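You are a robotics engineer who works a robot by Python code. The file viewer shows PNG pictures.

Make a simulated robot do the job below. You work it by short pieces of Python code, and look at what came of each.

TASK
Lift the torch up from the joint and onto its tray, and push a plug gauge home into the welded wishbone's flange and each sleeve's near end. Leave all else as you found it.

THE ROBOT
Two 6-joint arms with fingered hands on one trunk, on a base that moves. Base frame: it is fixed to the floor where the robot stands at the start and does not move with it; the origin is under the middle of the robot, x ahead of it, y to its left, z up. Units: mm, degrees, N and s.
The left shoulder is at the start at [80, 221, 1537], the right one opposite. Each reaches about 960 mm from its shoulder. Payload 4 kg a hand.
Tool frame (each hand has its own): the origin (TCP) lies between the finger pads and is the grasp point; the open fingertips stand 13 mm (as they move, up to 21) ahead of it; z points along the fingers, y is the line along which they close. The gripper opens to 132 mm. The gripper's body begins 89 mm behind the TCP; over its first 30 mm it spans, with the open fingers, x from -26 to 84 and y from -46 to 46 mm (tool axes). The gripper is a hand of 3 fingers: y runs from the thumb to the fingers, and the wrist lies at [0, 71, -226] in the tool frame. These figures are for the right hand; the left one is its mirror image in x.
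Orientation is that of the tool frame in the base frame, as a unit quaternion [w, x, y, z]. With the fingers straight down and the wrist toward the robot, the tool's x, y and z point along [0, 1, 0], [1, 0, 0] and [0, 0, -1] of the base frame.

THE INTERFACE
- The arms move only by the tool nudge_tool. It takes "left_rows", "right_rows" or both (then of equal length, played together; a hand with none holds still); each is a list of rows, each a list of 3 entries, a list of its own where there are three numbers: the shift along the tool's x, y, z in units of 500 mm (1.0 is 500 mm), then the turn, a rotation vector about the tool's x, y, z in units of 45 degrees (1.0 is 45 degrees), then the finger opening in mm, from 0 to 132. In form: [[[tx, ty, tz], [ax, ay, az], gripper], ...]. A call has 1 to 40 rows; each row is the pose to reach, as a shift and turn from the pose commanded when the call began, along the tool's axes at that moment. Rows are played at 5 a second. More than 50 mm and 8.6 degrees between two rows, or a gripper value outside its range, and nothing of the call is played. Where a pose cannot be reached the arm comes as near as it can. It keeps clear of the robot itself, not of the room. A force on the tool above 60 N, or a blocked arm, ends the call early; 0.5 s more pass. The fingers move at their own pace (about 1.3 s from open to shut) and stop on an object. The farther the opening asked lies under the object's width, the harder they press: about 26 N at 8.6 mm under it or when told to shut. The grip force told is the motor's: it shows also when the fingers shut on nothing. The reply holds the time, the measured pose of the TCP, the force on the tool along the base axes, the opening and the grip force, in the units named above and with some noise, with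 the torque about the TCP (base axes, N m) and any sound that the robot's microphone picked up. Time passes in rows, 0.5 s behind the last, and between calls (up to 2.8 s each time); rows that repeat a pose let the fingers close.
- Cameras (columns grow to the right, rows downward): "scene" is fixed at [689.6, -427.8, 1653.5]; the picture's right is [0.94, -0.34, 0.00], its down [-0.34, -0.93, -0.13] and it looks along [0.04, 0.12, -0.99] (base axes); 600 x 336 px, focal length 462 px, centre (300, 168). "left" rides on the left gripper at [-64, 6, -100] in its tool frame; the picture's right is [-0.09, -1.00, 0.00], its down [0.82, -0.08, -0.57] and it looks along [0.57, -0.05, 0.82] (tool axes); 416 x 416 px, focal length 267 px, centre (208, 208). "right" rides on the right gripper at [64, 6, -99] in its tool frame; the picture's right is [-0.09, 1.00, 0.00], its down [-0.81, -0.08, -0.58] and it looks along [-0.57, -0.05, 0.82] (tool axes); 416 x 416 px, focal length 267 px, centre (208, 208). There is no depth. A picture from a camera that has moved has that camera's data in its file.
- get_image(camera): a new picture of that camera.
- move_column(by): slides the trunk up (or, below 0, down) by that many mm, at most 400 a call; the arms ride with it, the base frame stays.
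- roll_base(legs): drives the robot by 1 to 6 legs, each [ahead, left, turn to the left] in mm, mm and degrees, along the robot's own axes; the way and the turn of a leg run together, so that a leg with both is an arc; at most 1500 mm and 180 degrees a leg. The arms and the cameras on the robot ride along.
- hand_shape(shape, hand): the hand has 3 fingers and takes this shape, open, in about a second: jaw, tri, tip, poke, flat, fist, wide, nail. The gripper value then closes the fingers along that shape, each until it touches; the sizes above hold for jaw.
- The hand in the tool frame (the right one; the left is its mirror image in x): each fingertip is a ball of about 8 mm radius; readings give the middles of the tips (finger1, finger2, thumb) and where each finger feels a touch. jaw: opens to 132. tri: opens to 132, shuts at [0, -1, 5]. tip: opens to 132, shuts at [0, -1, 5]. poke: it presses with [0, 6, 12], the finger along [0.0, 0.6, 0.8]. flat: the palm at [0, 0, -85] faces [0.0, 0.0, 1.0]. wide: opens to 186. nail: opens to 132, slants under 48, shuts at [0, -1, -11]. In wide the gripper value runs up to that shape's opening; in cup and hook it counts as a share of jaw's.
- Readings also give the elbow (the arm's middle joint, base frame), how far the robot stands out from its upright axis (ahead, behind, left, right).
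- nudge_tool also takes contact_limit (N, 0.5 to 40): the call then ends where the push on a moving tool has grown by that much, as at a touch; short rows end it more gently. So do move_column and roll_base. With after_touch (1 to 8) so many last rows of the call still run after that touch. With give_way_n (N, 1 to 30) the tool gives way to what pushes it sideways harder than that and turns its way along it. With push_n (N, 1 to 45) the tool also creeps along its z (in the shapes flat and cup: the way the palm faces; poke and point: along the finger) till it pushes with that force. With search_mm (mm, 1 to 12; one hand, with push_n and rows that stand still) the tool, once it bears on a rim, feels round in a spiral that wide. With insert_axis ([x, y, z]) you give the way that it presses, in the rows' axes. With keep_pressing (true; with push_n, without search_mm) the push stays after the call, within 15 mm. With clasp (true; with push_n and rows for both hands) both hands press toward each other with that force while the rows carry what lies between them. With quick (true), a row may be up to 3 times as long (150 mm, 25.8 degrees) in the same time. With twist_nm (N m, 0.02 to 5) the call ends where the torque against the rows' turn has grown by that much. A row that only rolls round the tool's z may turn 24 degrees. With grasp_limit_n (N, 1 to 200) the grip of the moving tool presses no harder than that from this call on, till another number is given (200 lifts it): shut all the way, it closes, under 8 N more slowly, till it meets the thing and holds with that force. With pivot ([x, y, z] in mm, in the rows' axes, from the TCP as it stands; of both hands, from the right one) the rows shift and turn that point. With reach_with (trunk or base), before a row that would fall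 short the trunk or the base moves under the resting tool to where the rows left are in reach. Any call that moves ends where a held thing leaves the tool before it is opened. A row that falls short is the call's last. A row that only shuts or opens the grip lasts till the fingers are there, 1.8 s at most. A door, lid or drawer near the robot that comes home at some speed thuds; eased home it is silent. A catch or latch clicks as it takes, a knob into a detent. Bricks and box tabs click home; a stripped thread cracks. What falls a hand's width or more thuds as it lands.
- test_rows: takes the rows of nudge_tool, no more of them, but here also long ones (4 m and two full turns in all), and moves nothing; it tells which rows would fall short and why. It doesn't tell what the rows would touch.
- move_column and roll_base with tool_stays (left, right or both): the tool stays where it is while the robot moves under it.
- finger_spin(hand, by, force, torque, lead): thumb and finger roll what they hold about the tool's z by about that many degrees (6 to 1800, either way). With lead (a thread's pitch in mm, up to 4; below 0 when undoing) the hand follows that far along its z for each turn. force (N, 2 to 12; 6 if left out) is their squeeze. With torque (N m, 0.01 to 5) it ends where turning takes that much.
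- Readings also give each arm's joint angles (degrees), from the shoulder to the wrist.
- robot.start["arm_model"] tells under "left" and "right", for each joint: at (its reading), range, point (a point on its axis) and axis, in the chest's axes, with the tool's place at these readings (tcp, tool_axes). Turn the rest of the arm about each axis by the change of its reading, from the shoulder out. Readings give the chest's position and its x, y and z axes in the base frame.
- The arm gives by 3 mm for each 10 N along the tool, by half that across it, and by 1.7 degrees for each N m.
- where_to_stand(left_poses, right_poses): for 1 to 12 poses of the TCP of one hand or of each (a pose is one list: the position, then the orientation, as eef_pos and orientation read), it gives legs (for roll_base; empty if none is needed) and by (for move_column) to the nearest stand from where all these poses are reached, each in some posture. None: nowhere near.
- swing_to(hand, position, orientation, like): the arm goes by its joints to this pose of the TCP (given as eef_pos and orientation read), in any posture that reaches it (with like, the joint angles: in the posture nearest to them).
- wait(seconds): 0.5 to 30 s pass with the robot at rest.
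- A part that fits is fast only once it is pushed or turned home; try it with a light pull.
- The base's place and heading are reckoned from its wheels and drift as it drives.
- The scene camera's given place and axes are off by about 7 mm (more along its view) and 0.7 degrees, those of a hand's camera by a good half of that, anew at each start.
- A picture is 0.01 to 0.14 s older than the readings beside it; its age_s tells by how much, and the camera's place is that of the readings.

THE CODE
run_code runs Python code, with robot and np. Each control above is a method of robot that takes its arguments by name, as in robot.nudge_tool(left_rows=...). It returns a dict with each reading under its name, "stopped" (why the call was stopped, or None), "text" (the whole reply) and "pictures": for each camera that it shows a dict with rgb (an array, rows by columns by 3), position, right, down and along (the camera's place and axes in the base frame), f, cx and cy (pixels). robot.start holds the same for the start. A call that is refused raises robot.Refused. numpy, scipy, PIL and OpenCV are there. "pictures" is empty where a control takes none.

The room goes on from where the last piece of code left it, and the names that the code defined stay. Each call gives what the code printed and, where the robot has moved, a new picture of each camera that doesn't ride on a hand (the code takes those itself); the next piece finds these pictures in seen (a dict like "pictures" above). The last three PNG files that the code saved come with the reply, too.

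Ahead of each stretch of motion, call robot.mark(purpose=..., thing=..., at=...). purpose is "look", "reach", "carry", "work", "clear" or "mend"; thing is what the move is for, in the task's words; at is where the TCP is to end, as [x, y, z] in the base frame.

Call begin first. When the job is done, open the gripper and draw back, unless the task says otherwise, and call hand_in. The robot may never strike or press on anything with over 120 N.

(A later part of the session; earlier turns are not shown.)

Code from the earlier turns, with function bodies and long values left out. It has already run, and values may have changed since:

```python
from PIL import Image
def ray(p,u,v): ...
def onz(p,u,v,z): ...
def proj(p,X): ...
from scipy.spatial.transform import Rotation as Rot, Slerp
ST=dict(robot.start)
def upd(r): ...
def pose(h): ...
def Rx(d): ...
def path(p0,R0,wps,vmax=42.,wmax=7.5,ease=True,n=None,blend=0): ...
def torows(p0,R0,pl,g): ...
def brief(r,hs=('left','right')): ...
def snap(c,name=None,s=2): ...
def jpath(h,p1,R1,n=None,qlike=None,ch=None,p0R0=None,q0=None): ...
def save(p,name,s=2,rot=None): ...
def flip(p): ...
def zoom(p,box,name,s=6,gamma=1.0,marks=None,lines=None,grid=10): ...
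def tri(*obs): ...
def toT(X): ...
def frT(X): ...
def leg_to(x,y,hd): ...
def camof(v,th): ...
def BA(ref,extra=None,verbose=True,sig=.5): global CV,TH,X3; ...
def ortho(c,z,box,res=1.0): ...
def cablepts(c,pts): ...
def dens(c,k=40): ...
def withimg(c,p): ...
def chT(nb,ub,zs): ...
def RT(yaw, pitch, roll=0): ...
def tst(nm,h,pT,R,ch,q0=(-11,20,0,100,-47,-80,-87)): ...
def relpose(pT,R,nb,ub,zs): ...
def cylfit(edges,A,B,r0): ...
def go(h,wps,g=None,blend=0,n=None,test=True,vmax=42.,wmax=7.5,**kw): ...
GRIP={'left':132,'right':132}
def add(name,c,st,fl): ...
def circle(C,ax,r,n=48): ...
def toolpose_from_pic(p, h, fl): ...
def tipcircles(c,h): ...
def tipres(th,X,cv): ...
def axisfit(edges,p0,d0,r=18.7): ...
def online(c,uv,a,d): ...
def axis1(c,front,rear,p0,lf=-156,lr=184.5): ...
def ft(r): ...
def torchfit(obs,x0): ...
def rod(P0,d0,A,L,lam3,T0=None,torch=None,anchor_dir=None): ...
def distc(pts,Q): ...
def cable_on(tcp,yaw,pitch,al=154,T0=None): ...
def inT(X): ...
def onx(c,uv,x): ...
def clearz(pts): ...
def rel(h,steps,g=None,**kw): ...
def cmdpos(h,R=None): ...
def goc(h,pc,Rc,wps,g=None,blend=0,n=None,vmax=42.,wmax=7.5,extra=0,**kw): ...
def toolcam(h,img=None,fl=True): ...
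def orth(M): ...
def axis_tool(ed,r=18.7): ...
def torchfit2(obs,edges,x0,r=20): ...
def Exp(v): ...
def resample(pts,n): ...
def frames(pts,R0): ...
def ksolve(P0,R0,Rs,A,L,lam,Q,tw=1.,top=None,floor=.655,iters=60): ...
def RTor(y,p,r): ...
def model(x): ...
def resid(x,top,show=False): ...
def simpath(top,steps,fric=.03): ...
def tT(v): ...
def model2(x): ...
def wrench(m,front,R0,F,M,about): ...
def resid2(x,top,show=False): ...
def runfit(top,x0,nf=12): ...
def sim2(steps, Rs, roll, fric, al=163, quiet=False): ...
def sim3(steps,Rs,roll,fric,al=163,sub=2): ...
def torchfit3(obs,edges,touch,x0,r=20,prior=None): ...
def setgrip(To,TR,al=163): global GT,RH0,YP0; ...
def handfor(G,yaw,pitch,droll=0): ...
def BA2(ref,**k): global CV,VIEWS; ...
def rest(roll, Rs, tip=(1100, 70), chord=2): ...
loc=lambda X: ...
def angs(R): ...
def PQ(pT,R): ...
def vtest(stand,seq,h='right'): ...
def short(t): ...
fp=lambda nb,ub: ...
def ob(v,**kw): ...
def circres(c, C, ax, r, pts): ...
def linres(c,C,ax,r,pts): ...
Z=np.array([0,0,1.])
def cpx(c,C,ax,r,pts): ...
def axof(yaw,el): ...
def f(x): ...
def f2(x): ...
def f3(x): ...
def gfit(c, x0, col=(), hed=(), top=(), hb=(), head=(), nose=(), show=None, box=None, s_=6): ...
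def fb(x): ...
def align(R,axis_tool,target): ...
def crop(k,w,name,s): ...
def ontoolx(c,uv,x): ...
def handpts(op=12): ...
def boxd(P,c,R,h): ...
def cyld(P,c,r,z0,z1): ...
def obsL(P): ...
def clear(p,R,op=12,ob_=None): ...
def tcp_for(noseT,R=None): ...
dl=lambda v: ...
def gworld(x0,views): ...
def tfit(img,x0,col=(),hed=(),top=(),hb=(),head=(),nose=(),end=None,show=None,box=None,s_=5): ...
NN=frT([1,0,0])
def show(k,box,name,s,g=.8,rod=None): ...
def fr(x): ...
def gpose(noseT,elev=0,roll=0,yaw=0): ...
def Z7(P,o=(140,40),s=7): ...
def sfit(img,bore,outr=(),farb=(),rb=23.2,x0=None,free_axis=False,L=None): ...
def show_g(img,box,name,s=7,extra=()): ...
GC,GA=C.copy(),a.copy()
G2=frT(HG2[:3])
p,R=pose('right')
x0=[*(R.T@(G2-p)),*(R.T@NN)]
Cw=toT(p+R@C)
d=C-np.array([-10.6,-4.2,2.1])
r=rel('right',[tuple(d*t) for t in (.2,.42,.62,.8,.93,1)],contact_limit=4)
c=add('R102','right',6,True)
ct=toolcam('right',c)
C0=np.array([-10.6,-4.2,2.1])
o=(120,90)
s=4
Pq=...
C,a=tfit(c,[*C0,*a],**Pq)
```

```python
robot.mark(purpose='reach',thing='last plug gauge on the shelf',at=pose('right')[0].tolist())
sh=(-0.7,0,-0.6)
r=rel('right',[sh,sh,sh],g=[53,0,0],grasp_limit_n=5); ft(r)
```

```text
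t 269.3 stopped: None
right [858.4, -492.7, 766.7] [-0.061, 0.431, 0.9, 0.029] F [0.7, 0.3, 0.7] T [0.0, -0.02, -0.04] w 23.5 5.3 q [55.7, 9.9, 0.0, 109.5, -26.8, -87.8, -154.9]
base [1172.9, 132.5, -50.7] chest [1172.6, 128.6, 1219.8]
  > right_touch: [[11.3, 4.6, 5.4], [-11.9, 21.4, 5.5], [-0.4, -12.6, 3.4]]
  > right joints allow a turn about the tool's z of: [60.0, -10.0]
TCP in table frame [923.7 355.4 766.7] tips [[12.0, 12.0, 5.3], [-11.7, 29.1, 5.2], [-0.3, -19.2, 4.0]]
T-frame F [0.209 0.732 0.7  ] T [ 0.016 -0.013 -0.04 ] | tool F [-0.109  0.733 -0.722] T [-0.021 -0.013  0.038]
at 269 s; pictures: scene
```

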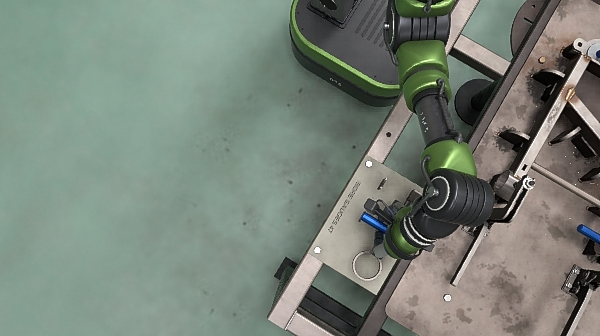

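```python
p,R=pose('right')
pe=p+Z*32+frT([2,3,0]); Re=RT(0,2)
robot.mark(purpose='carry',thing='last plug gauge',at=pe.tolist())
pl=[(p,R)]*3+[(p+Z*d,R) for d in (0.7,2,4,7)]+path(p+Z*7,R,[(pe,Re)],vmax=5,wmax=1.7)
rows=torows(p,R,pl,0); print(len(rows),robot.test_rows(right_rows=rows)['text'][:30])
r=upd(robot.nudge_tool(right_rows=rows,grasp_limit_n=200)); GRIP['right']=0; brief(r,('right',)); ft(r); print(toT(pose('right')[0]).round(1),r['right_fingertips'])
c=add('R103','right',6,True)
ct=toolcam('right',c)
zoom(ct,(120,90,300,380),'a.png',s=4,gamma=.8,grid=10,lines=[circle(GC+GA*d_,GA,r_) for d_,r_ in [(0,25.8),(37,22.7),(-56.7,7.4),(0,8.9)]])
```

```text
15 every row is in reach
right fi
t 273.4 stopped: None
right [862.8, -492.7, 797.6] [0.014, 0.428, 0.904, -0.007] F [0.0, -0.1, -6.5] T [0.11, 0.06, -0.03] w 22.8 25.9 q [59.7, 9.0, 0.0, 117.1, -17.5, -89.4, -154.8]
base [1172.9, 132.5, -50.7] chest [1171.9, 127.7, 1219.7]
  > right_touch: [[11.5, 4.7, 5.1], [-12.1, 22.5, 5.2], [0.1, -12.6, 3.1]]
  > right joints allow a turn about the tool's z of: [50.0, -10.0]
T-frame F [ 0.078 -0.063 -6.5  ] T [ 0.023  0.123 -0.03 ] | tool F [ 0.126 -0.059  6.499] T [-0.022  0.123  0.031]
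[926.5 358.8 797.6] [[12.5, 11.0, 5.0], [-11.7, 28.4, 4.9], [-0.5, -17.9, 2.8]]
pic 103 right [ 824.2 -436.1  894.2] [ 0.338 -0.497 -0.799]
at 273 s; pictures: scene, a.png
```

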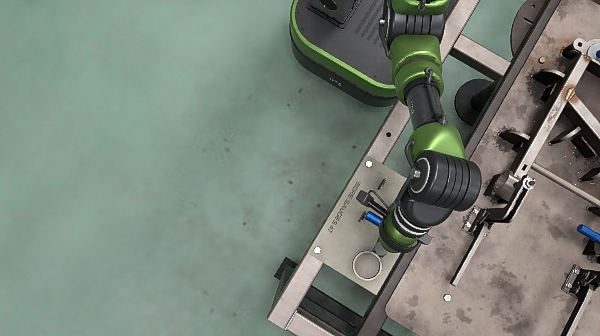

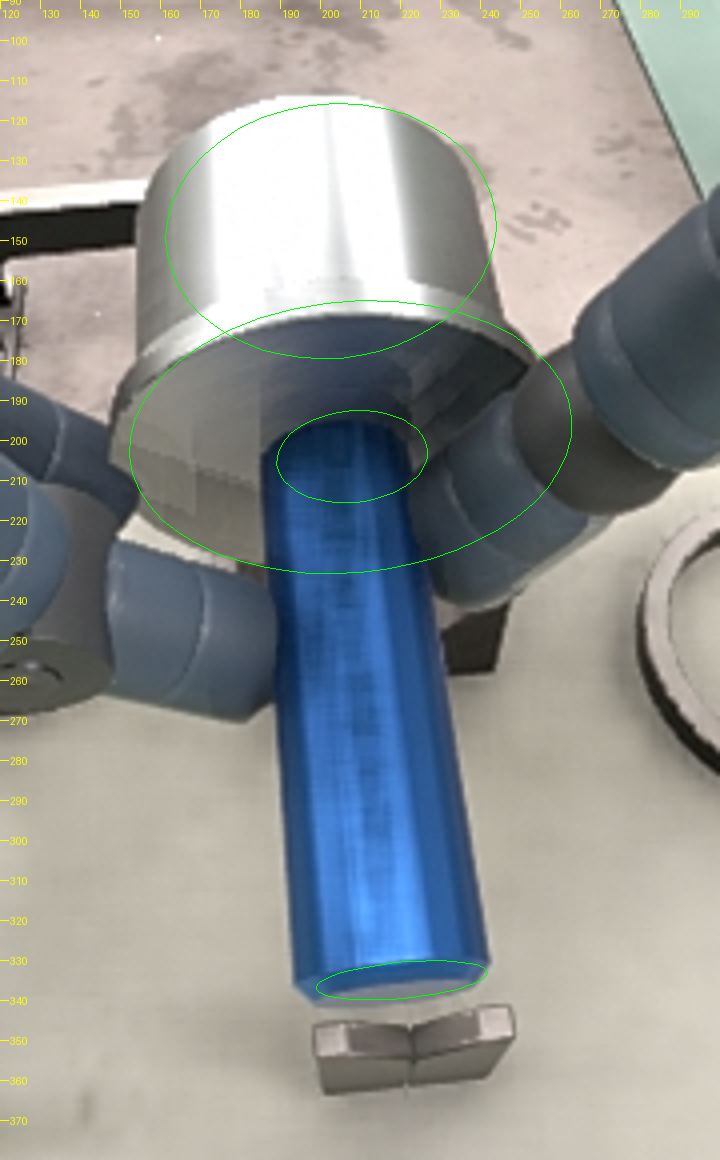

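```python
o=(120,90); s=4
Pq=dict(col=Z7([(110,455),(132,400),(195,352),(280,323),(370,314),(455,326),(520,360),(150,518),(195,547),(245,563)],o,s),
 hed=Z7([(262,480),(277,720),(294,980),(413,480),(453,720),(491,960)],o,s),hb=Z7([(280,438),(335,421),(390,428)],o,s),
 head=Z7([(136,235),(136,340),(484,205),(502,305)],o,s),nose=Z7([(152,180),(215,120),(315,95),(405,110),(460,152)],o,s),end=Z7([(396,992)],o,s)[0])
C,a=tfit(c,[-10.6,-4,2,-1,0,-.05],**Pq,show='a.png',box=(130,90,290,360),s_=4)
GC,GA=C.copy(),a.copy(); RL=align(RT(0,-2.5),GA,NN); print(angs(RL))
S1c=np.array([1093.3,566,701.5])
for nm in ('R94','R95','R100','R101','R103'): print(nm,proj(CV[nm],frT(S1c)).round())
cs=withimg(CV['S'],seen['scene'])
print(proj(cs,frT(S1c)))
for X in [(0,0),(0,1)]: pass
# shelf corners from the scene picture
for uv in [(433,195),(368,156),(376,294)]: print(uv,toT(onz(cs,*uv,725)).round())
```

```text
tool: collar [-10.4  -3.8   2.2] axis [-0.999  0.004 -0.043] | yaw 0.5 elev 4.3 rms 0.49
[-0.3 -2.5  0. ]
R94 [294. 782.]
R95 [294. 782.]
R100 [238. 736.]
R101 [-18. 131.]
R103 [ -6. 156.]
[501.678 181.334]
(433, 195) [981. 463. 725.]
(368, 156) [829. 463. 725.]
(376, 294) [981. 236. 725.]
at 273 s; pictures: a.png
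```

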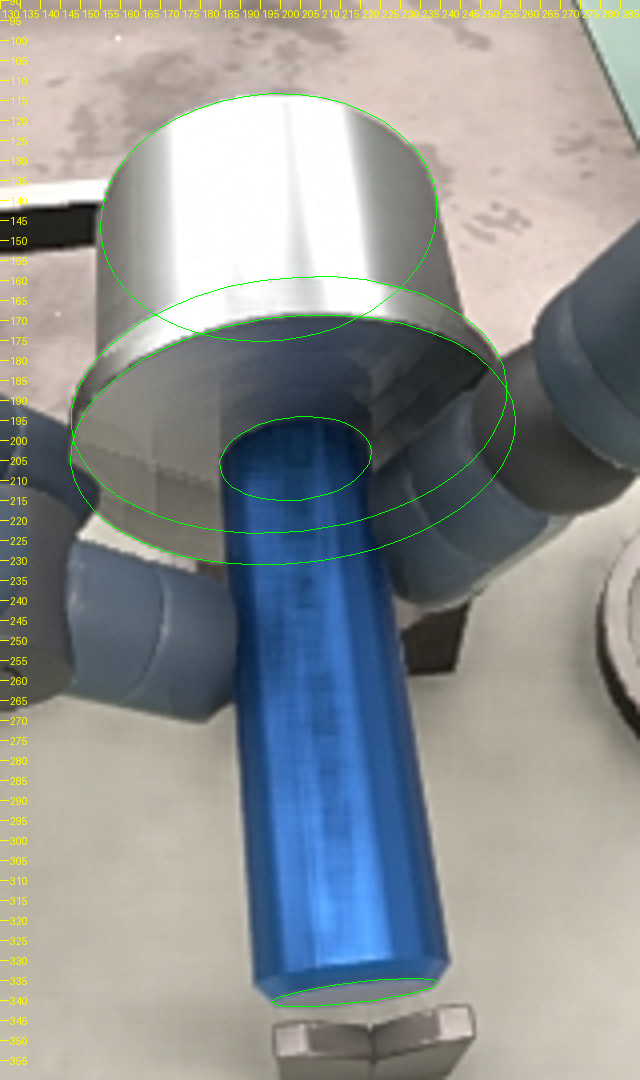

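```python
W=[gpose([1010,480,802],11),gpose([1045,560,752],5),gpose([1063,566,703],0.5)]
robot.mark(purpose='carry',thing='plug gauge for the near sleeve',at=W[-1][0].tolist())
p,R=pose('right')
pl=path(p,R,W,blend=35,vmax=15,wmax=2)
print(len(pl),[toT(x[0]).round() for x in pl[::3]])
rows=torows(p,R,pl,0); tt=robot.test_rows(right_rows=rows)['text']; print(tt[:200])
if tt.startswith('every row'):
    r=upd(robot.nudge_tool(right_rows=rows)); brief(r,('right',)); ft(r); print(toT(pose('right')[0]).round(1),r['right_fingertips'])
    c=add('R104','right',6,True)
    show_g(c,(120,40,290,360),'a.png',4,[(S1c,24.3)])
    zoom(c,(130,50,280,190),'b.png',s=7,gamma=.8,grid=5)
    zoom(c,(0,0,416,416),'c.png',s=2,gamma=.8,grid=20)
```

```text
21 [array([928., 363., 798.]), array([939., 401., 797.]), array([952., 442., 793.]), array([966., 477., 777.]), array([980., 513., 766.]), array([995., 548., 749.]), array([1010.,  568.,  719.])]
every row is in reach
right fingertips at the last pose, as now bent (base frame): [[1084.0, -413.0, 702.0], [1112.0, -421.0, 701.0], [1069.0, -441.0, 704.0]]
t 278.1 stopped: None
right [1082.6, -430.8, 707.6] [-0.017, 0.432, 0.901, 0.008] F [0.1, 0.5, -5.8] T [0.07, 0.05, -0.01] w 22.7 26.2 q [23.2, -5.9, 0.0, 117.5, -37.2, -94.0, -122.2]
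base [1172.9, 132.5, -50.7] chest [1172.7, 128.1, 1219.7]
  > right_touch: [[11.4, 6.3, 5.2], [-12.3, 22.2, 5.4], [0.5, -12.5, 2.6]]
  > right joints allow a turn about the tool's z of: [30.0, -50.0]
T-frame F [-0.325  0.393 -5.8  ] T [ 0.005  0.086 -0.01 ] | tool F [0.109 0.393 5.808] T [-0.005  0.086  0.01 ]
[1017.1  568.5  707.6] [[12.5, 11.0, 5.0], [-12.2, 27.0, 6.2], [-0.5, -17.9, 2.8]]
pic 104 right [1049.  -378.5  807.5] [ 0.298 -0.459 -0.837]
at 278 s; pictures: scene, a.png, b.png, c.png
```

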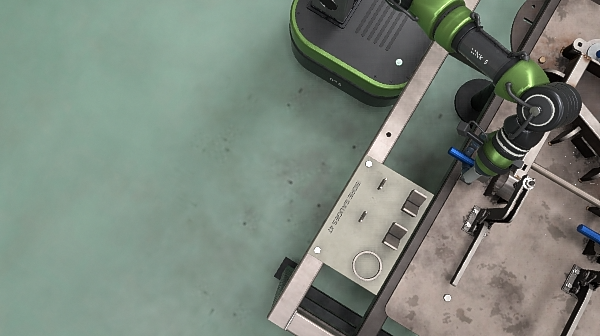

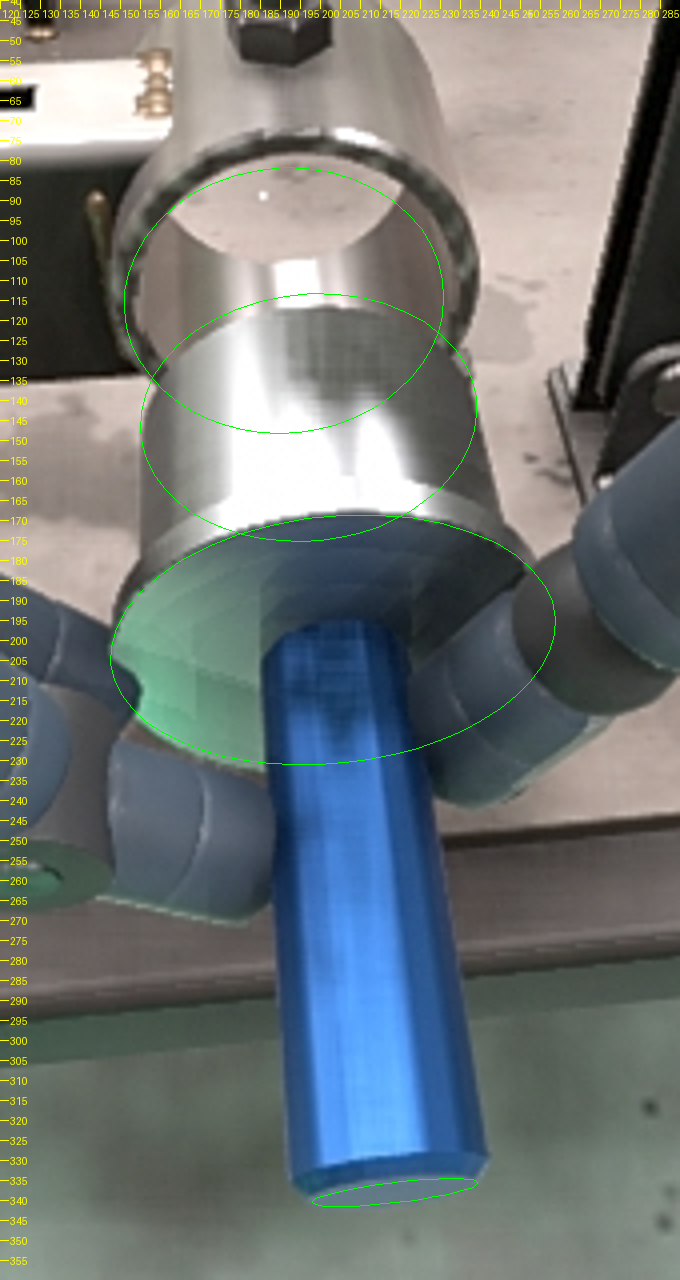

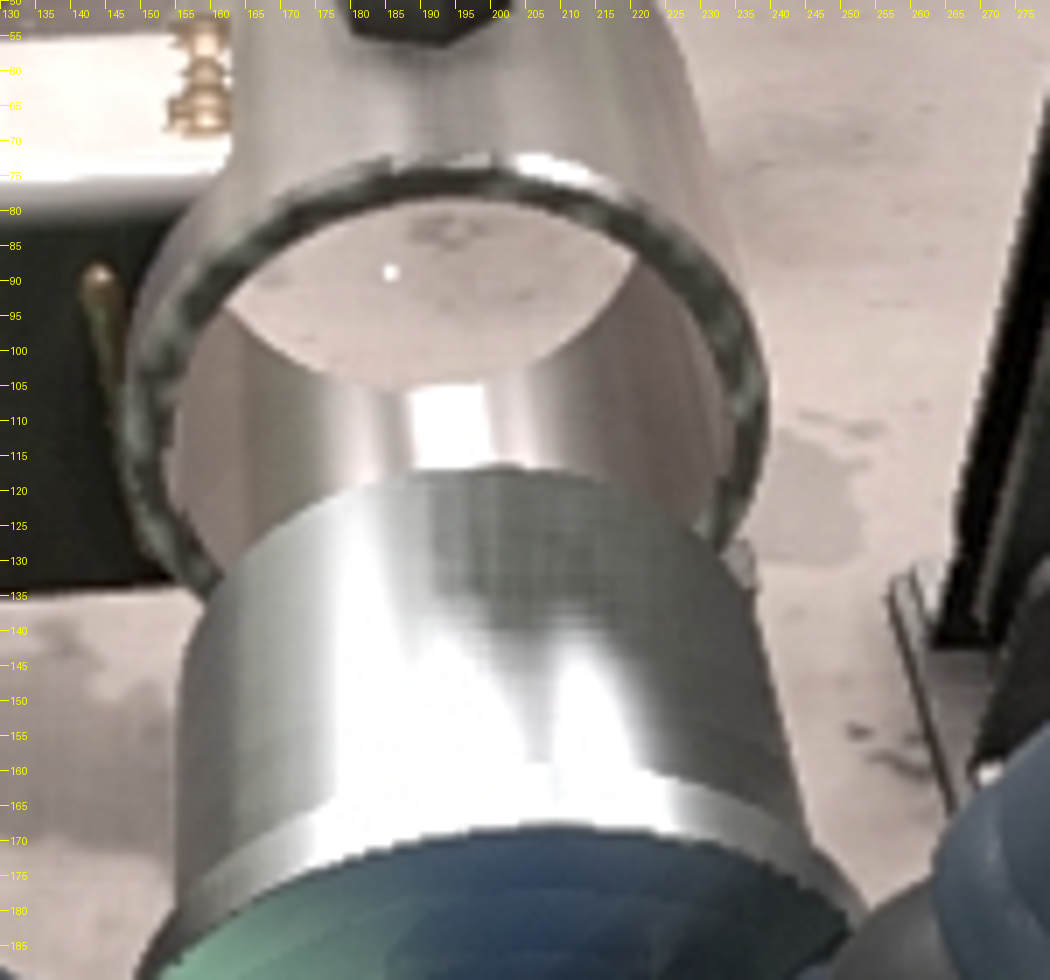

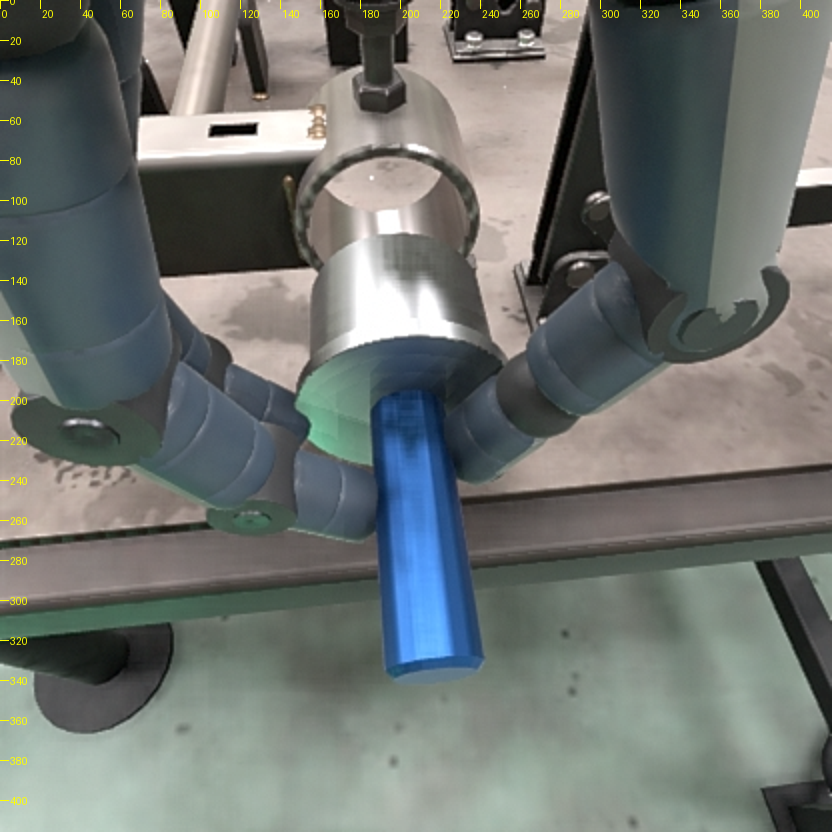

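```python
o=(130,50)
bore4=Z7([(163,450),(175,390),(222,303),(290,240),(370,206),(460,196),(550,212),(637,254),(695,325),(724,420),(715,490),(180,520),(215,568)],o)
outr4=Z7([(130,400),(150,325),(215,245),(290,200),(380,170),(460,165),(560,180),(650,220),(720,290),(760,380),(750,480)],o)
farb4=Z7([(225,305),(300,362),(400,388),(470,384),(560,348),(630,275)],o)
for rb in (23.8,24.15,24.3,24.5): M,ax0=sfit(c,bore4,outr4,farb4,rb,S1c)
sfit(c,bore4,outr4,farb4,24.3,S1c,True)
o4=(120,40)
P4=dict(col=Z7([(160,955),(250,890),(350,852),(450,830),(550,823),(650,833),(750,865),(840,918)],o)+Z7([(111,650),(150,730),(200,757),(250,770)],o4,4),
 hed=Z7([(262,690),(275,930),(290,1170),(412,680),(450,920),(488,1150)],o4,4),hb=Z7([(280,637),(335,620),(390,628)],o4,4),
 head=Z7([(178,720),(175,880),(762,620),(805,820)],o),nose=Z7([(195,625),(260,545),(360,485),(480,465),(600,478),(690,522),(735,570)],o),end=Z7([(392,1190)],o4,4)[0])
C,a=tfit(c,[*GC,*GA],**P4,show='a.png',box=(130,90,290,360),s_=4)
p,R=pose('right'); print('nose T',toT(p+R@(C+37*a)).round(1),angs(R))
```

```text
rb 23.8 mouth tool [-74.6  -3.6  -0.2] T [1091.6  564.4  705. ] outer 26.7 len 42.4 tilt [0. 0.] rms 0.37
rb 24.15 mouth tool [-76.6  -3.7   1.3] T [1093.5  564.3  703.5] outer 27.1 len 43.0 tilt [0. 0.] rms 0.37
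rb 24.3 mouth tool [-77.4  -3.7   1.9] T [1094.4  564.3  702.8] outer 27.3 len 43.3 tilt [0. 0.] rms 0.37
rb 24.5 mouth tool [-78.6  -3.7   2.7] T [1095.5  564.3  701.9] outer 27.5 len 43.6 tilt [0. 0.] rms 0.37
rb 24.3 mouth tool [-77.3  -3.7   1.5] T [1094.3  564.3  703.2] outer 27.3 len 40.9 tilt [ 1.5 -0.5] rms 0.31
tool: collar [-10.4  -3.7   2.7] axis [-1.    -0.001  0.002] | yaw -0.4 elev -2.3 rms 0.59
nose T [1064.3  564.5  703. ] [-0.3 -2.2 -0. ]
at 278 s; pictures: a.png
```

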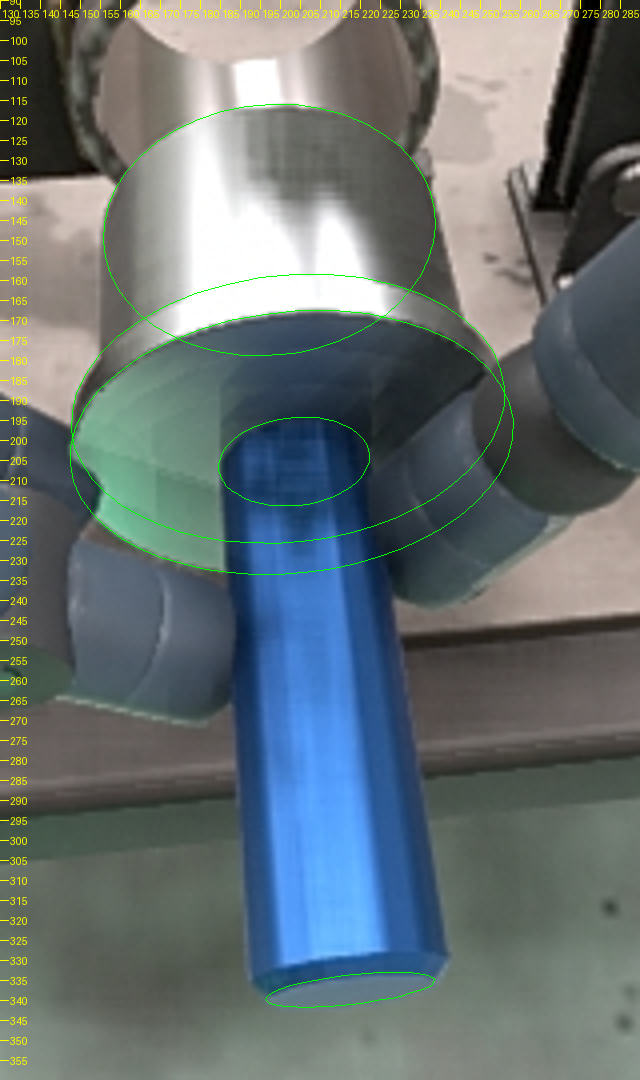

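```python
GC,GA=C.copy(),a.copy()
p,R=pose('right'); nose=p+R@(GC+37*GA)
R1=align(R,GA,NN); rv=Rot.from_matrix(R1@R.T).as_rotvec()
off=frT([0,-0.2,0.3])
pl=[]
ds=[2,5,9,13,17,20,22]+[22+1.45*i for i in range(1,32)]
for d in ds:
    t=min(1,d/20); Rr=Rot.from_rotvec(rv*t).as_matrix()@R
    pl.append((nose+NN*d+off*t-Rr@(GC+37*GA),Rr))
rows=torows(p,R,pl,0); tt=robot.test_rows(right_rows=rows)['text']; print(len(rows),ds[-1],tt[:30])
robot.mark(purpose='work',thing='plug gauge into the near sleeve',at=(pl[-1][0]-NN*5).tolist())
if tt.startswith('every row'):
    r=upd(robot.nudge_tool(right_rows=rows,contact_limit=10)); brief(r,('right',)); ft(r); print(toT(pose('right')[0]).round(1),r['right_fingertips'])
    c=add('R105','right',6,True)
    zoom(c,(135,120,265,220),'a.png',s=8,gamma=.7,grid=5)
    zoom(c,(0,0,416,416),'b.png',s=2.2,gamma=.8,grid=20)
    p,R=pose('right'); print('nose T',toT(p+R@(GC+37*GA)).round(1),angs(R))
```

```text
38 66.94999999999999 every row is in reach
right fi
t 286.2 stopped: stopped in row 38 (right hand): the force on the tool changed by as much as was asked; the commanded pose now lies on the row's line, as far along as the tool got
right [1120.9, -475.1, 706.5] [0.001, 0.427, 0.904, 0.0] F [-3.1, 3.5, -5.7] T [0.08, 0.03, 0.05] w 22.9 26.2 q [20.1, 1.2, 0.0, 109.9, -37.1, -93.6, -118.5]
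base [1172.9, 132.5, -50.7] chest [1172.7, 127.9, 1219.7]
  > right_touch: [[12.2, 4.9, 4.3], [-12.1, 22.1, 3.9], [0.2, -12.6, 3.2]]
  > right joints allow a turn about the tool's z of: [30.0, -50.0]
  > stopped in row 38 (right hand): the force on the tool changed by as much as was asked; the commanded pose now lies on the row's line, as far along as the tool got
T-frame F [-4.671 -0.198 -5.7  ] T [0.027 0.081 0.05 ] | tool F [ 4.683 -0.176  5.691] T [-0.028  0.081 -0.05 ]
[1075.6  570.2  706.5] [[12.1, 9.8, 4.7], [-12.0, 26.6, 3.5], [-0.5, -17.9, 2.8]]
pic 105 right [1086.  -421.3  805. ] [ 0.322 -0.479 -0.817]
nose T [1123.   566.8  703.8] [0.3 0.1 0. ]
at 286 s; pictures: scene, a.png, b.png
```

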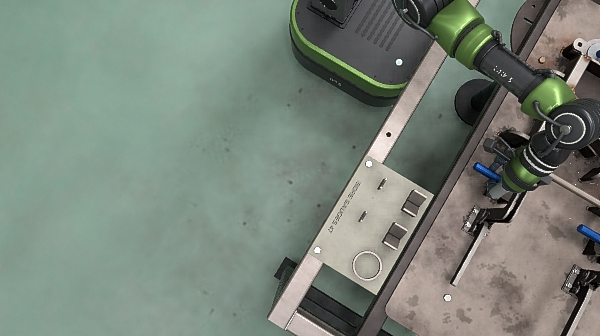

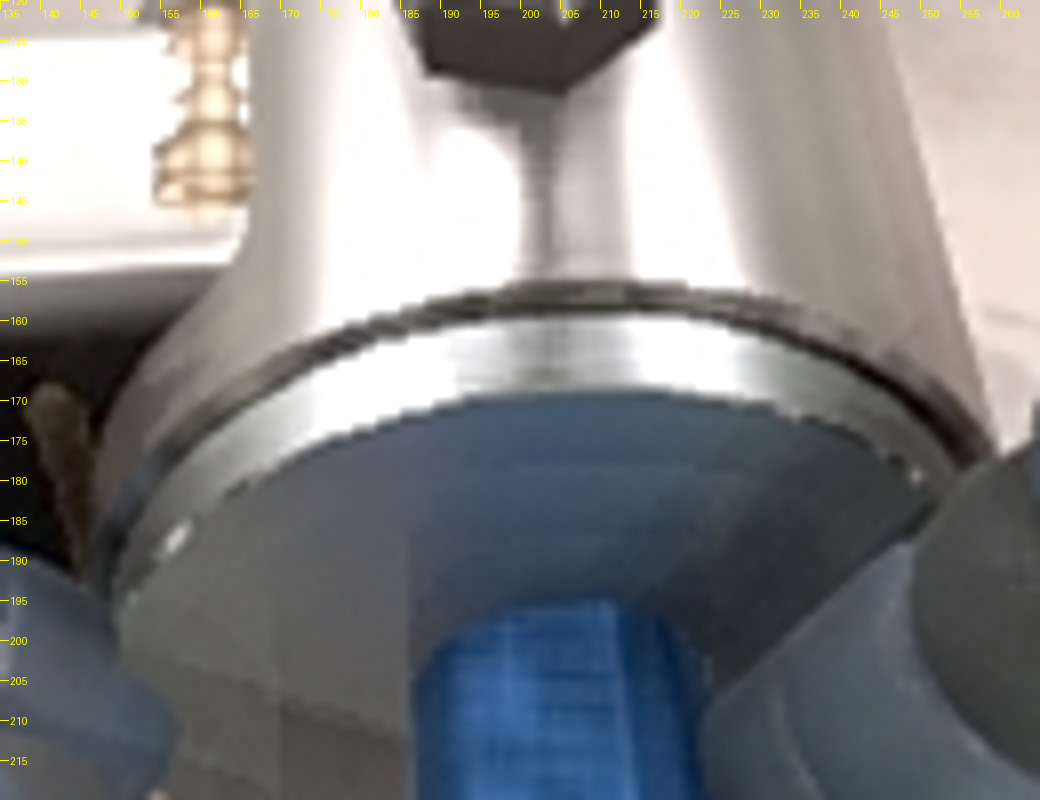

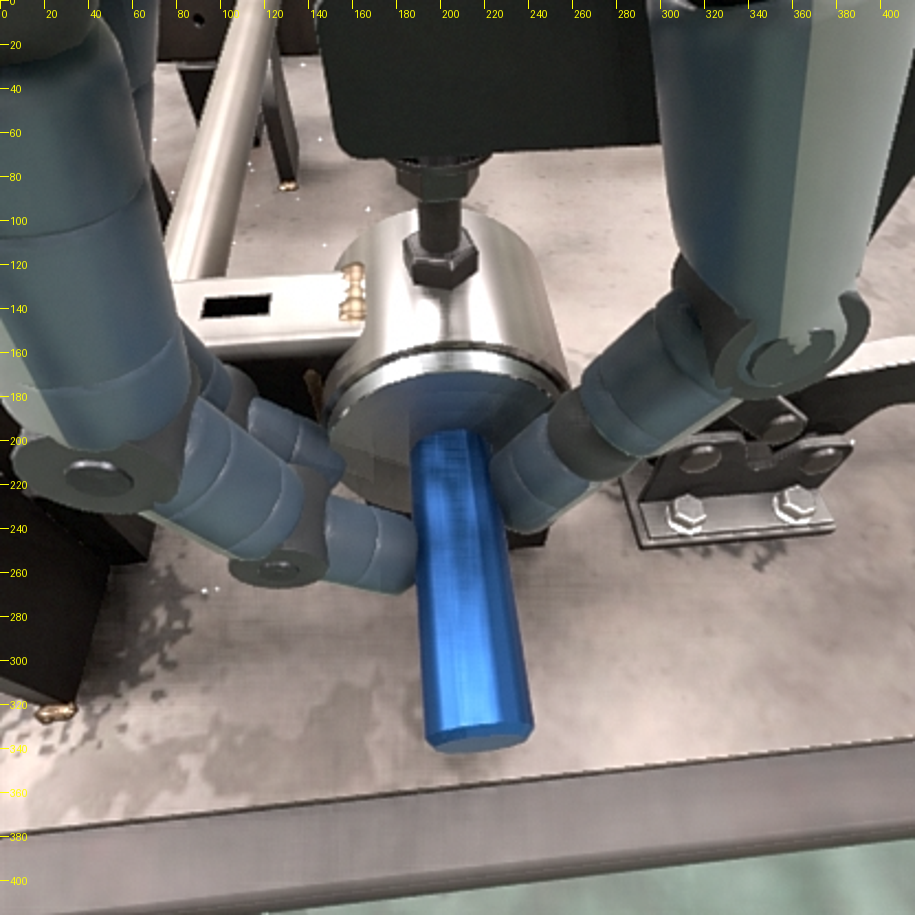

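```python
p,R=pose('right')
pe=frT([965,575,880]); Re=RT(0,8,0)
robot.mark(purpose='clear',thing='plug gauge in the near sleeve',at=pe.tolist())
pl=[(p-NN*d,R) for d in (0.3,1.2,2.8,6.0)]
pl+=path(p-NN*6,R,[(p-NN*18+Z*45,R),(pe,Re)],blend=18,vmax=26,wmax=3)
gs=[46]*7+list(np.linspace(50,80,len(pl)-7))
rows=torows(p,R,pl,gs)
tt=robot.test_rows(right_rows=rows)['text']; print(len(rows),tt[:200])
if tt.startswith('every row'):
    r=upd(robot.nudge_tool(right_rows=rows)); GRIP['right']=80; brief(r,('right',)); print(toT(pose('right')[0]).round(1))
    c=add('R106','right',6,True)
    zoom(c,(0,0,416,416),'b.png',s=2.4,gamma=.8,grid=20)
    cl=add('L107','left',6,False)
    zoom(cl,(0,0,416,416),'c.png',s=2.4,gamma=.8,grid=20)
```

```text
14 right hand would fall short: row 14 (row 14: joint 3 at its end (1 is at the shoulder); short by 6.0 mm and 0.0 degrees; the last pose is in reach with the trunk moved by 50.0 mm; with reach_with the
at 286 s; pictures: scene
```

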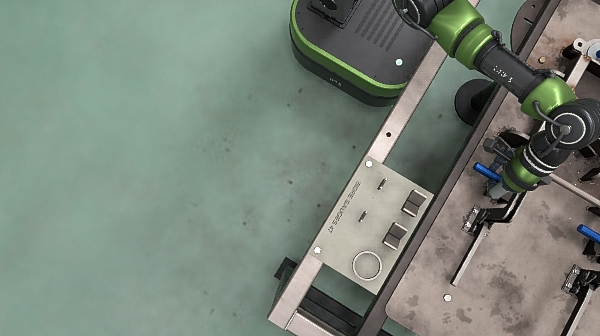

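```python
p,R=pose('right')
pe=frT([985,555,855]); Re=RT(0,4,0)
robot.mark(purpose='clear',thing='plug gauge in the near sleeve',at=pe.tolist())
pl=[(p-NN*d,R) for d in (0.3,1.2,2.8,6.0)]
pl+=path(p-NN*6,R,[(p-NN*18+Z*45,R),(pe,Re)],blend=18,vmax=26,wmax=3)
gs=[46]*7+list(np.linspace(50,80,len(pl)-7))
rows=torows(p,R,pl,gs)
tt=robot.test_rows(right_rows=rows)['text']; print(len(rows),tt[:200])
if tt.startswith('every row'):
    r=upd(robot.nudge_tool(right_rows=rows)); GRIP['right']=80; brief(r,('right',)); print(toT(pose('right')[0]).round(1))
    c=add('R106','right',6,True)
    zoom(c,(0,0,416,416),'b.png',s=2.4,gamma=.8,grid=20)
    cl=add('L107','left',6,False)
    zoom(cl,(0,0,416,416),'c.png',s=2.4,gamma=.8,grid=20)
```

```text
13 every row is in reach
right fingertips at the last pose, as now bent (base frame): [[1052.0, -400.0, 848.0], [1080.0, -408.0, 851.0], [1038.0, -427.0, 851.0]]
t 291.1 stopped: None
right [1052.9, -414.6, 854.4] [0.034, 0.432, 0.901, -0.017] F [0.7, -0.5, 0.2] T [-0.02, -0.04, 0.0] w 78.4 0.1 q [30.3, 0.0, 0.0, 139.6, -34.0, -109.9, -138.7]
base [1172.9, 132.5, -50.7] chest [1172.7, 128.7, 1219.7]
  > right joints allow a turn about the tool's z of: [10.0, -40.0]
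[985.8 555.6 854.4]
pic 106 right [1011.4 -355.5  948.3] [ 0.356 -0.527 -0.772]
pic 107 left [1762.2  -29.4 1145.6] [-0.052 -0.891 -0.45 ]
at 291 s; pictures: scene, b.png, c.png
```

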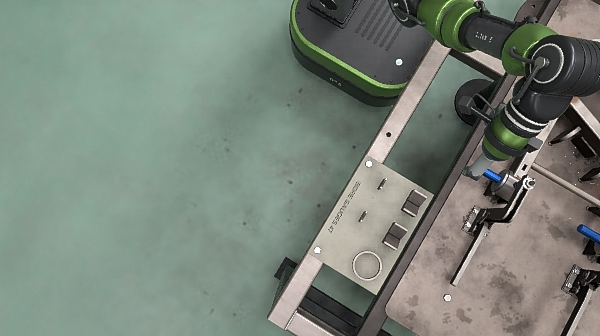

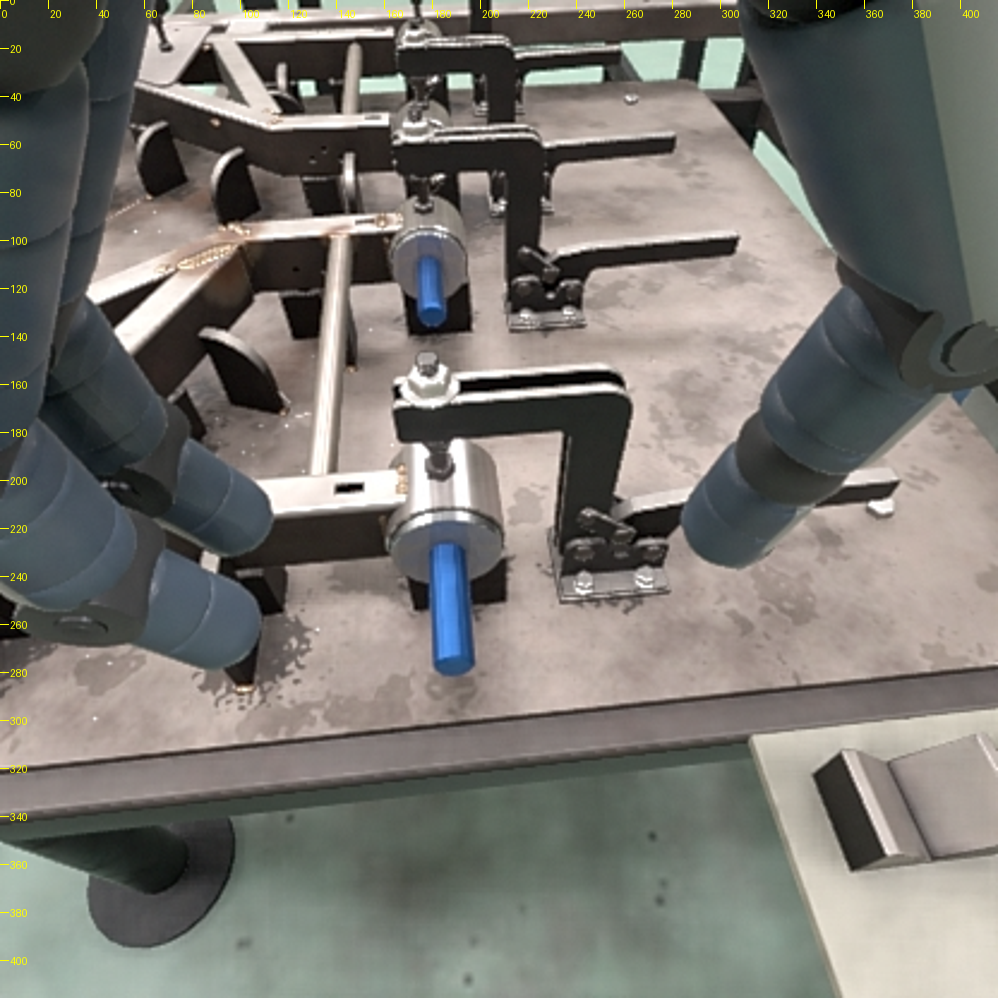

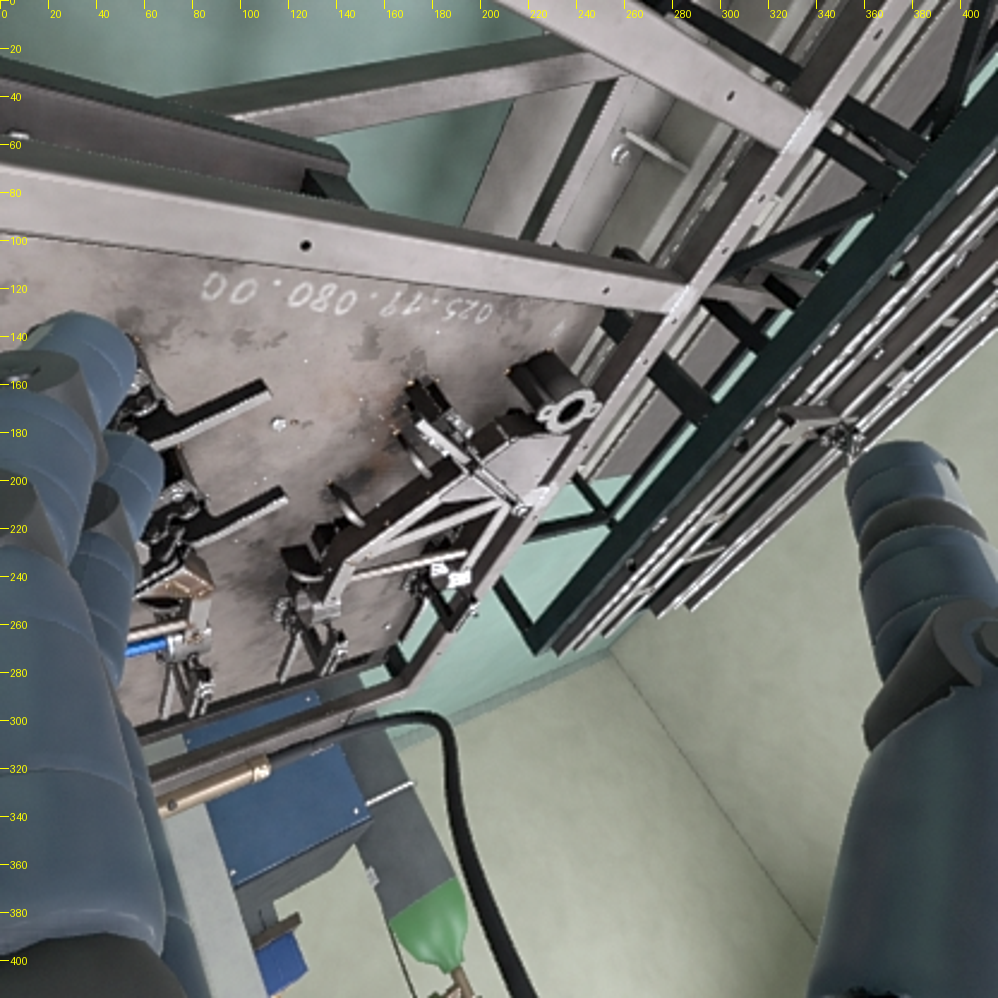

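```python
zoom(c,(140,70,230,290),'a.png',s=5.5,gamma=.75,grid=10)
im1=Image.fromarray(cs['rgb']).crop((520,0,600,110)).resize((560,770),Image.BICUBIC)
im2=Image.fromarray(seen['scene']['rgb']).crop((520,0,600,110)).resize((560,770),Image.BICUBIC)
im=Image.new('RGB',(1120,770)); im.paste(im1,(0,0)); im.paste(im2,(560,0)); im.save('b.png')
zoom(cl,(20,270,220,416),'c.png',s=5,gamma=.8,grid=10)
print(ST['left_force'],ST['left_width'],ST['right_force'],toT(pose('left')[0]).round(),toT(np.array(ST['right_elbow'])).round(),toT(np.array(ST['left_elbow'])).round())
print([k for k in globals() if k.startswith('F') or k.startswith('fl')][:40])
```

```text
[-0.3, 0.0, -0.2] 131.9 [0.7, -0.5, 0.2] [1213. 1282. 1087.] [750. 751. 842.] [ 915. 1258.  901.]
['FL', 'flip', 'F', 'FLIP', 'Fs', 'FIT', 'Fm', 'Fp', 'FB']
at 291 s; pictures: a.png, b.png, c.png
```

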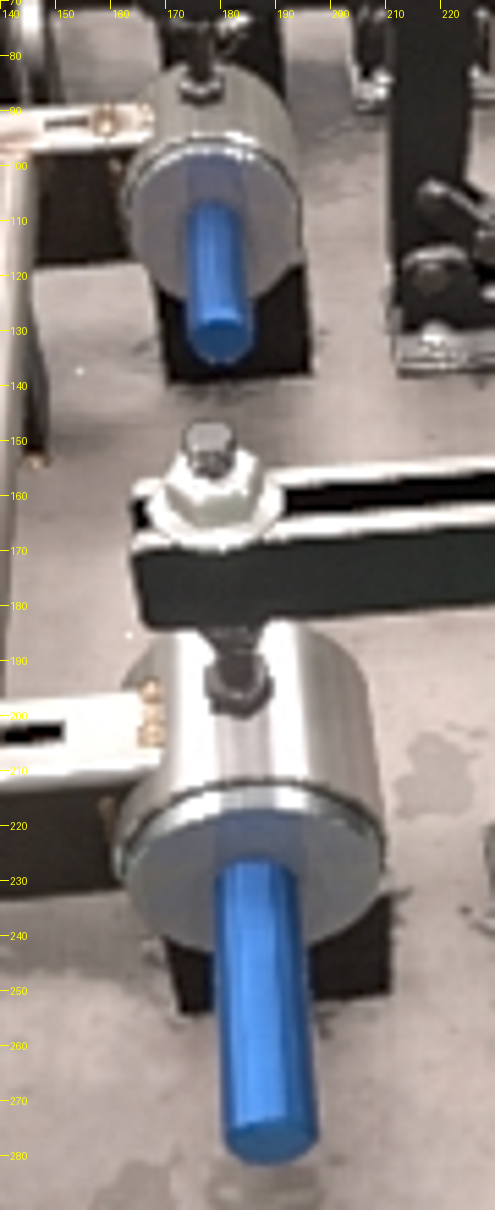

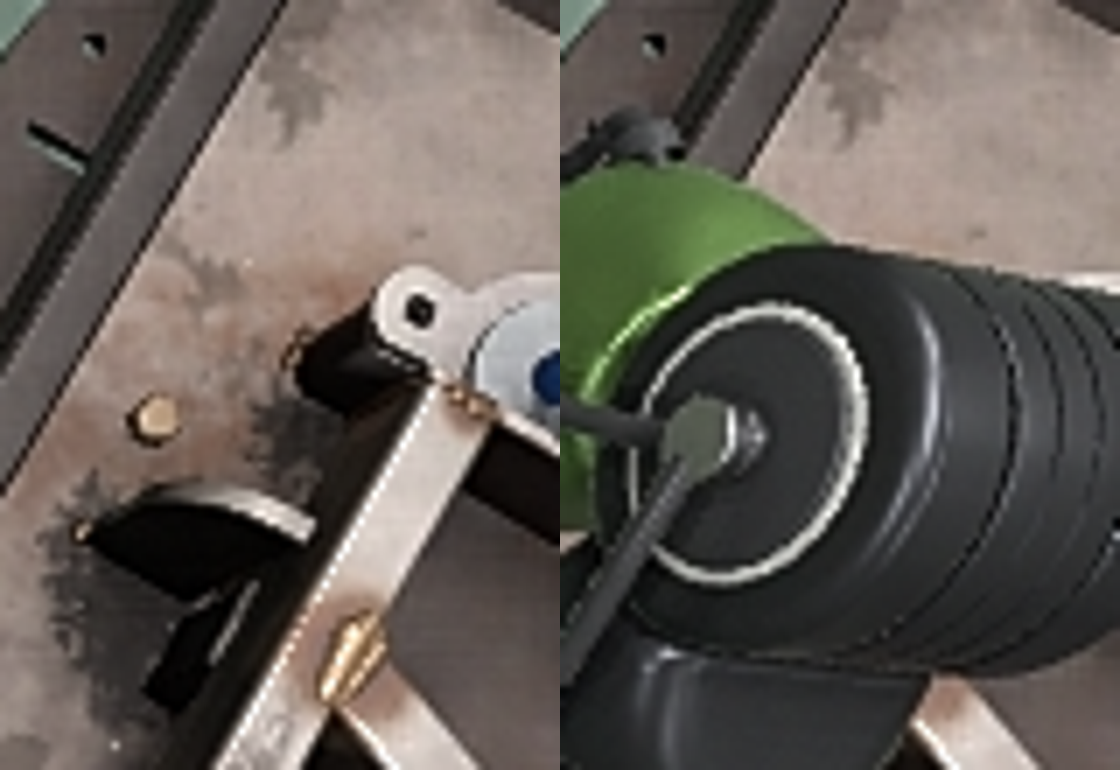

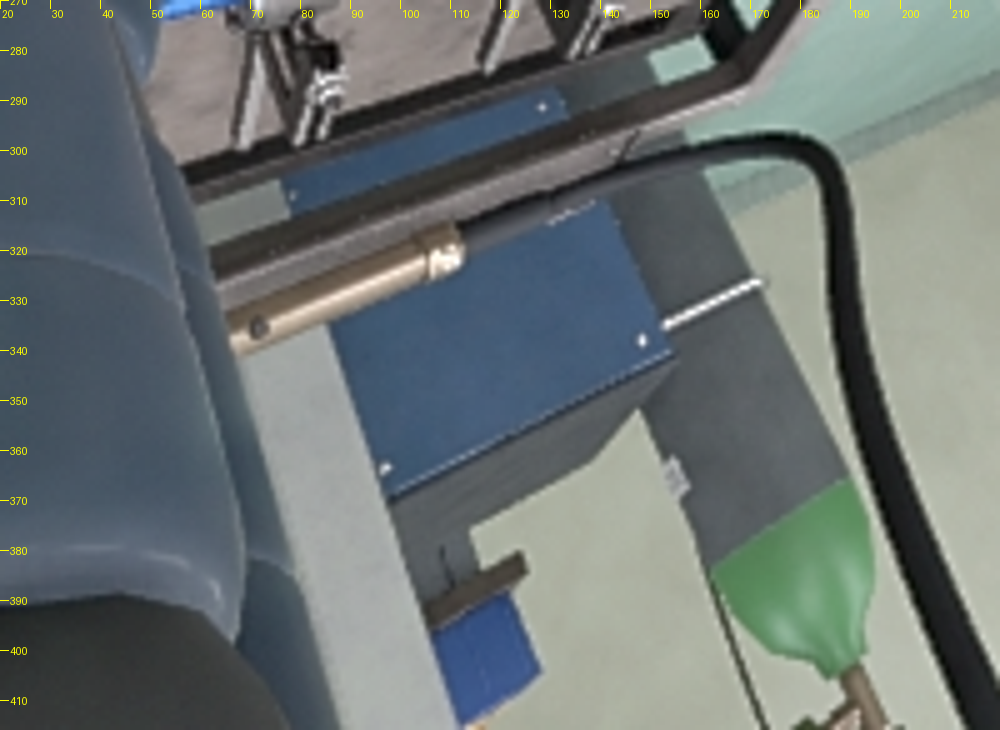

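```python
o_,d_=ray(cl,109,319.5)
ims=[]
for nm in ('R62','R69'):
    if nm in CV:
        cc=CV[nm]
        zoom(cc,(0,0,416,416),nm+'.png',s=2,gamma=.8,grid=20,lines=[[o_+d_*t for t in np.linspace(300,1100,40)]]); 
print([k for k in CV][-50:])
print([ (t,toT(o_+d_*t).round()) for t in (500,600,700,800)])
```

```text
['R58', 'L59', 'R60', 'L61', 'R62', 'L63', 'R64', 'L65', 'R66', 'R67', 'L68', 'R69', 'L70', 'R71', 'R72', 'R73', 'R74', 'R75', 'R76', 'R77', 'R78', 'R79', 'R80', 'R81', 'R82', 'R83', 'R84', 'R85', 'R86', 'R87', 'R88', 'R89', 'R90', 'R91', 'R92', 'R93', 'R94', 'R95', 'R96', 'R97', 'R98', 'R99', 'R100', 'R101', 'R102', 'R103', 'R104', 'R105', 'R106', 'L107']
[(500, array([1281.,  891.,  999.])), (600, array([1310.,  800.,  970.])), (700, array([1339.,  709.,  941.])), (800, array([1368.,  617.,  912.]))]
at 291 s; pictures: R62.png, R69.png
```

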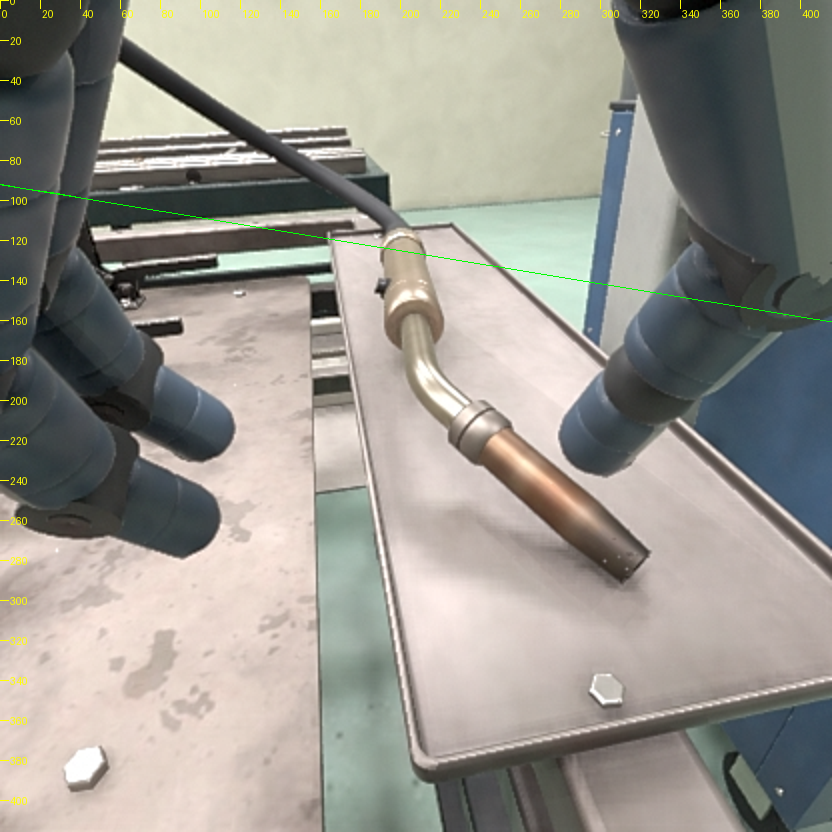

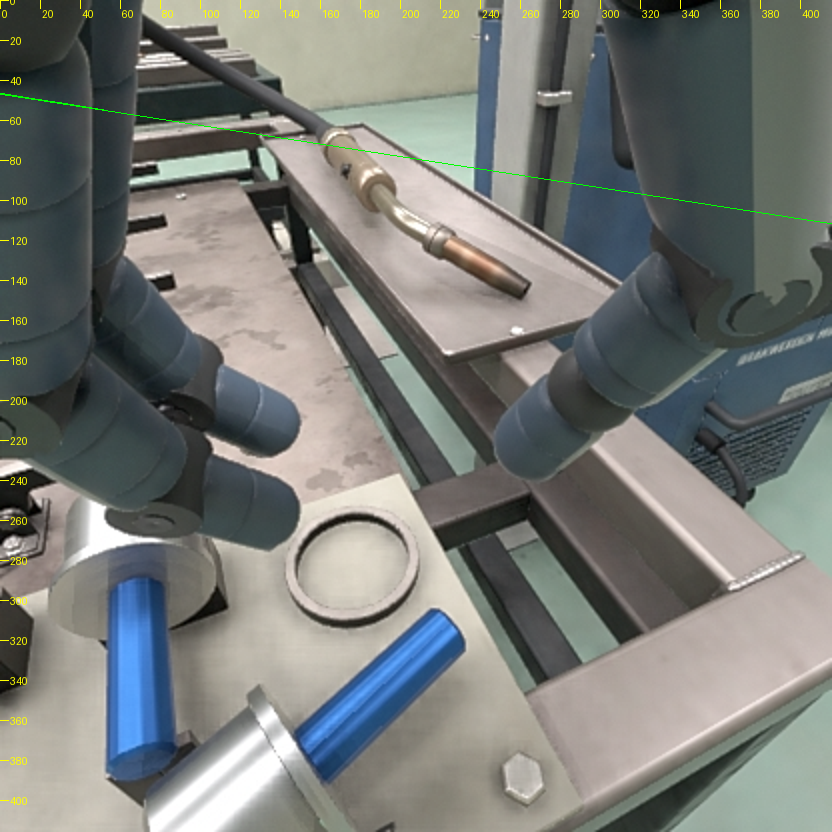

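Request:
hand_in()

```text
Handed in.
```

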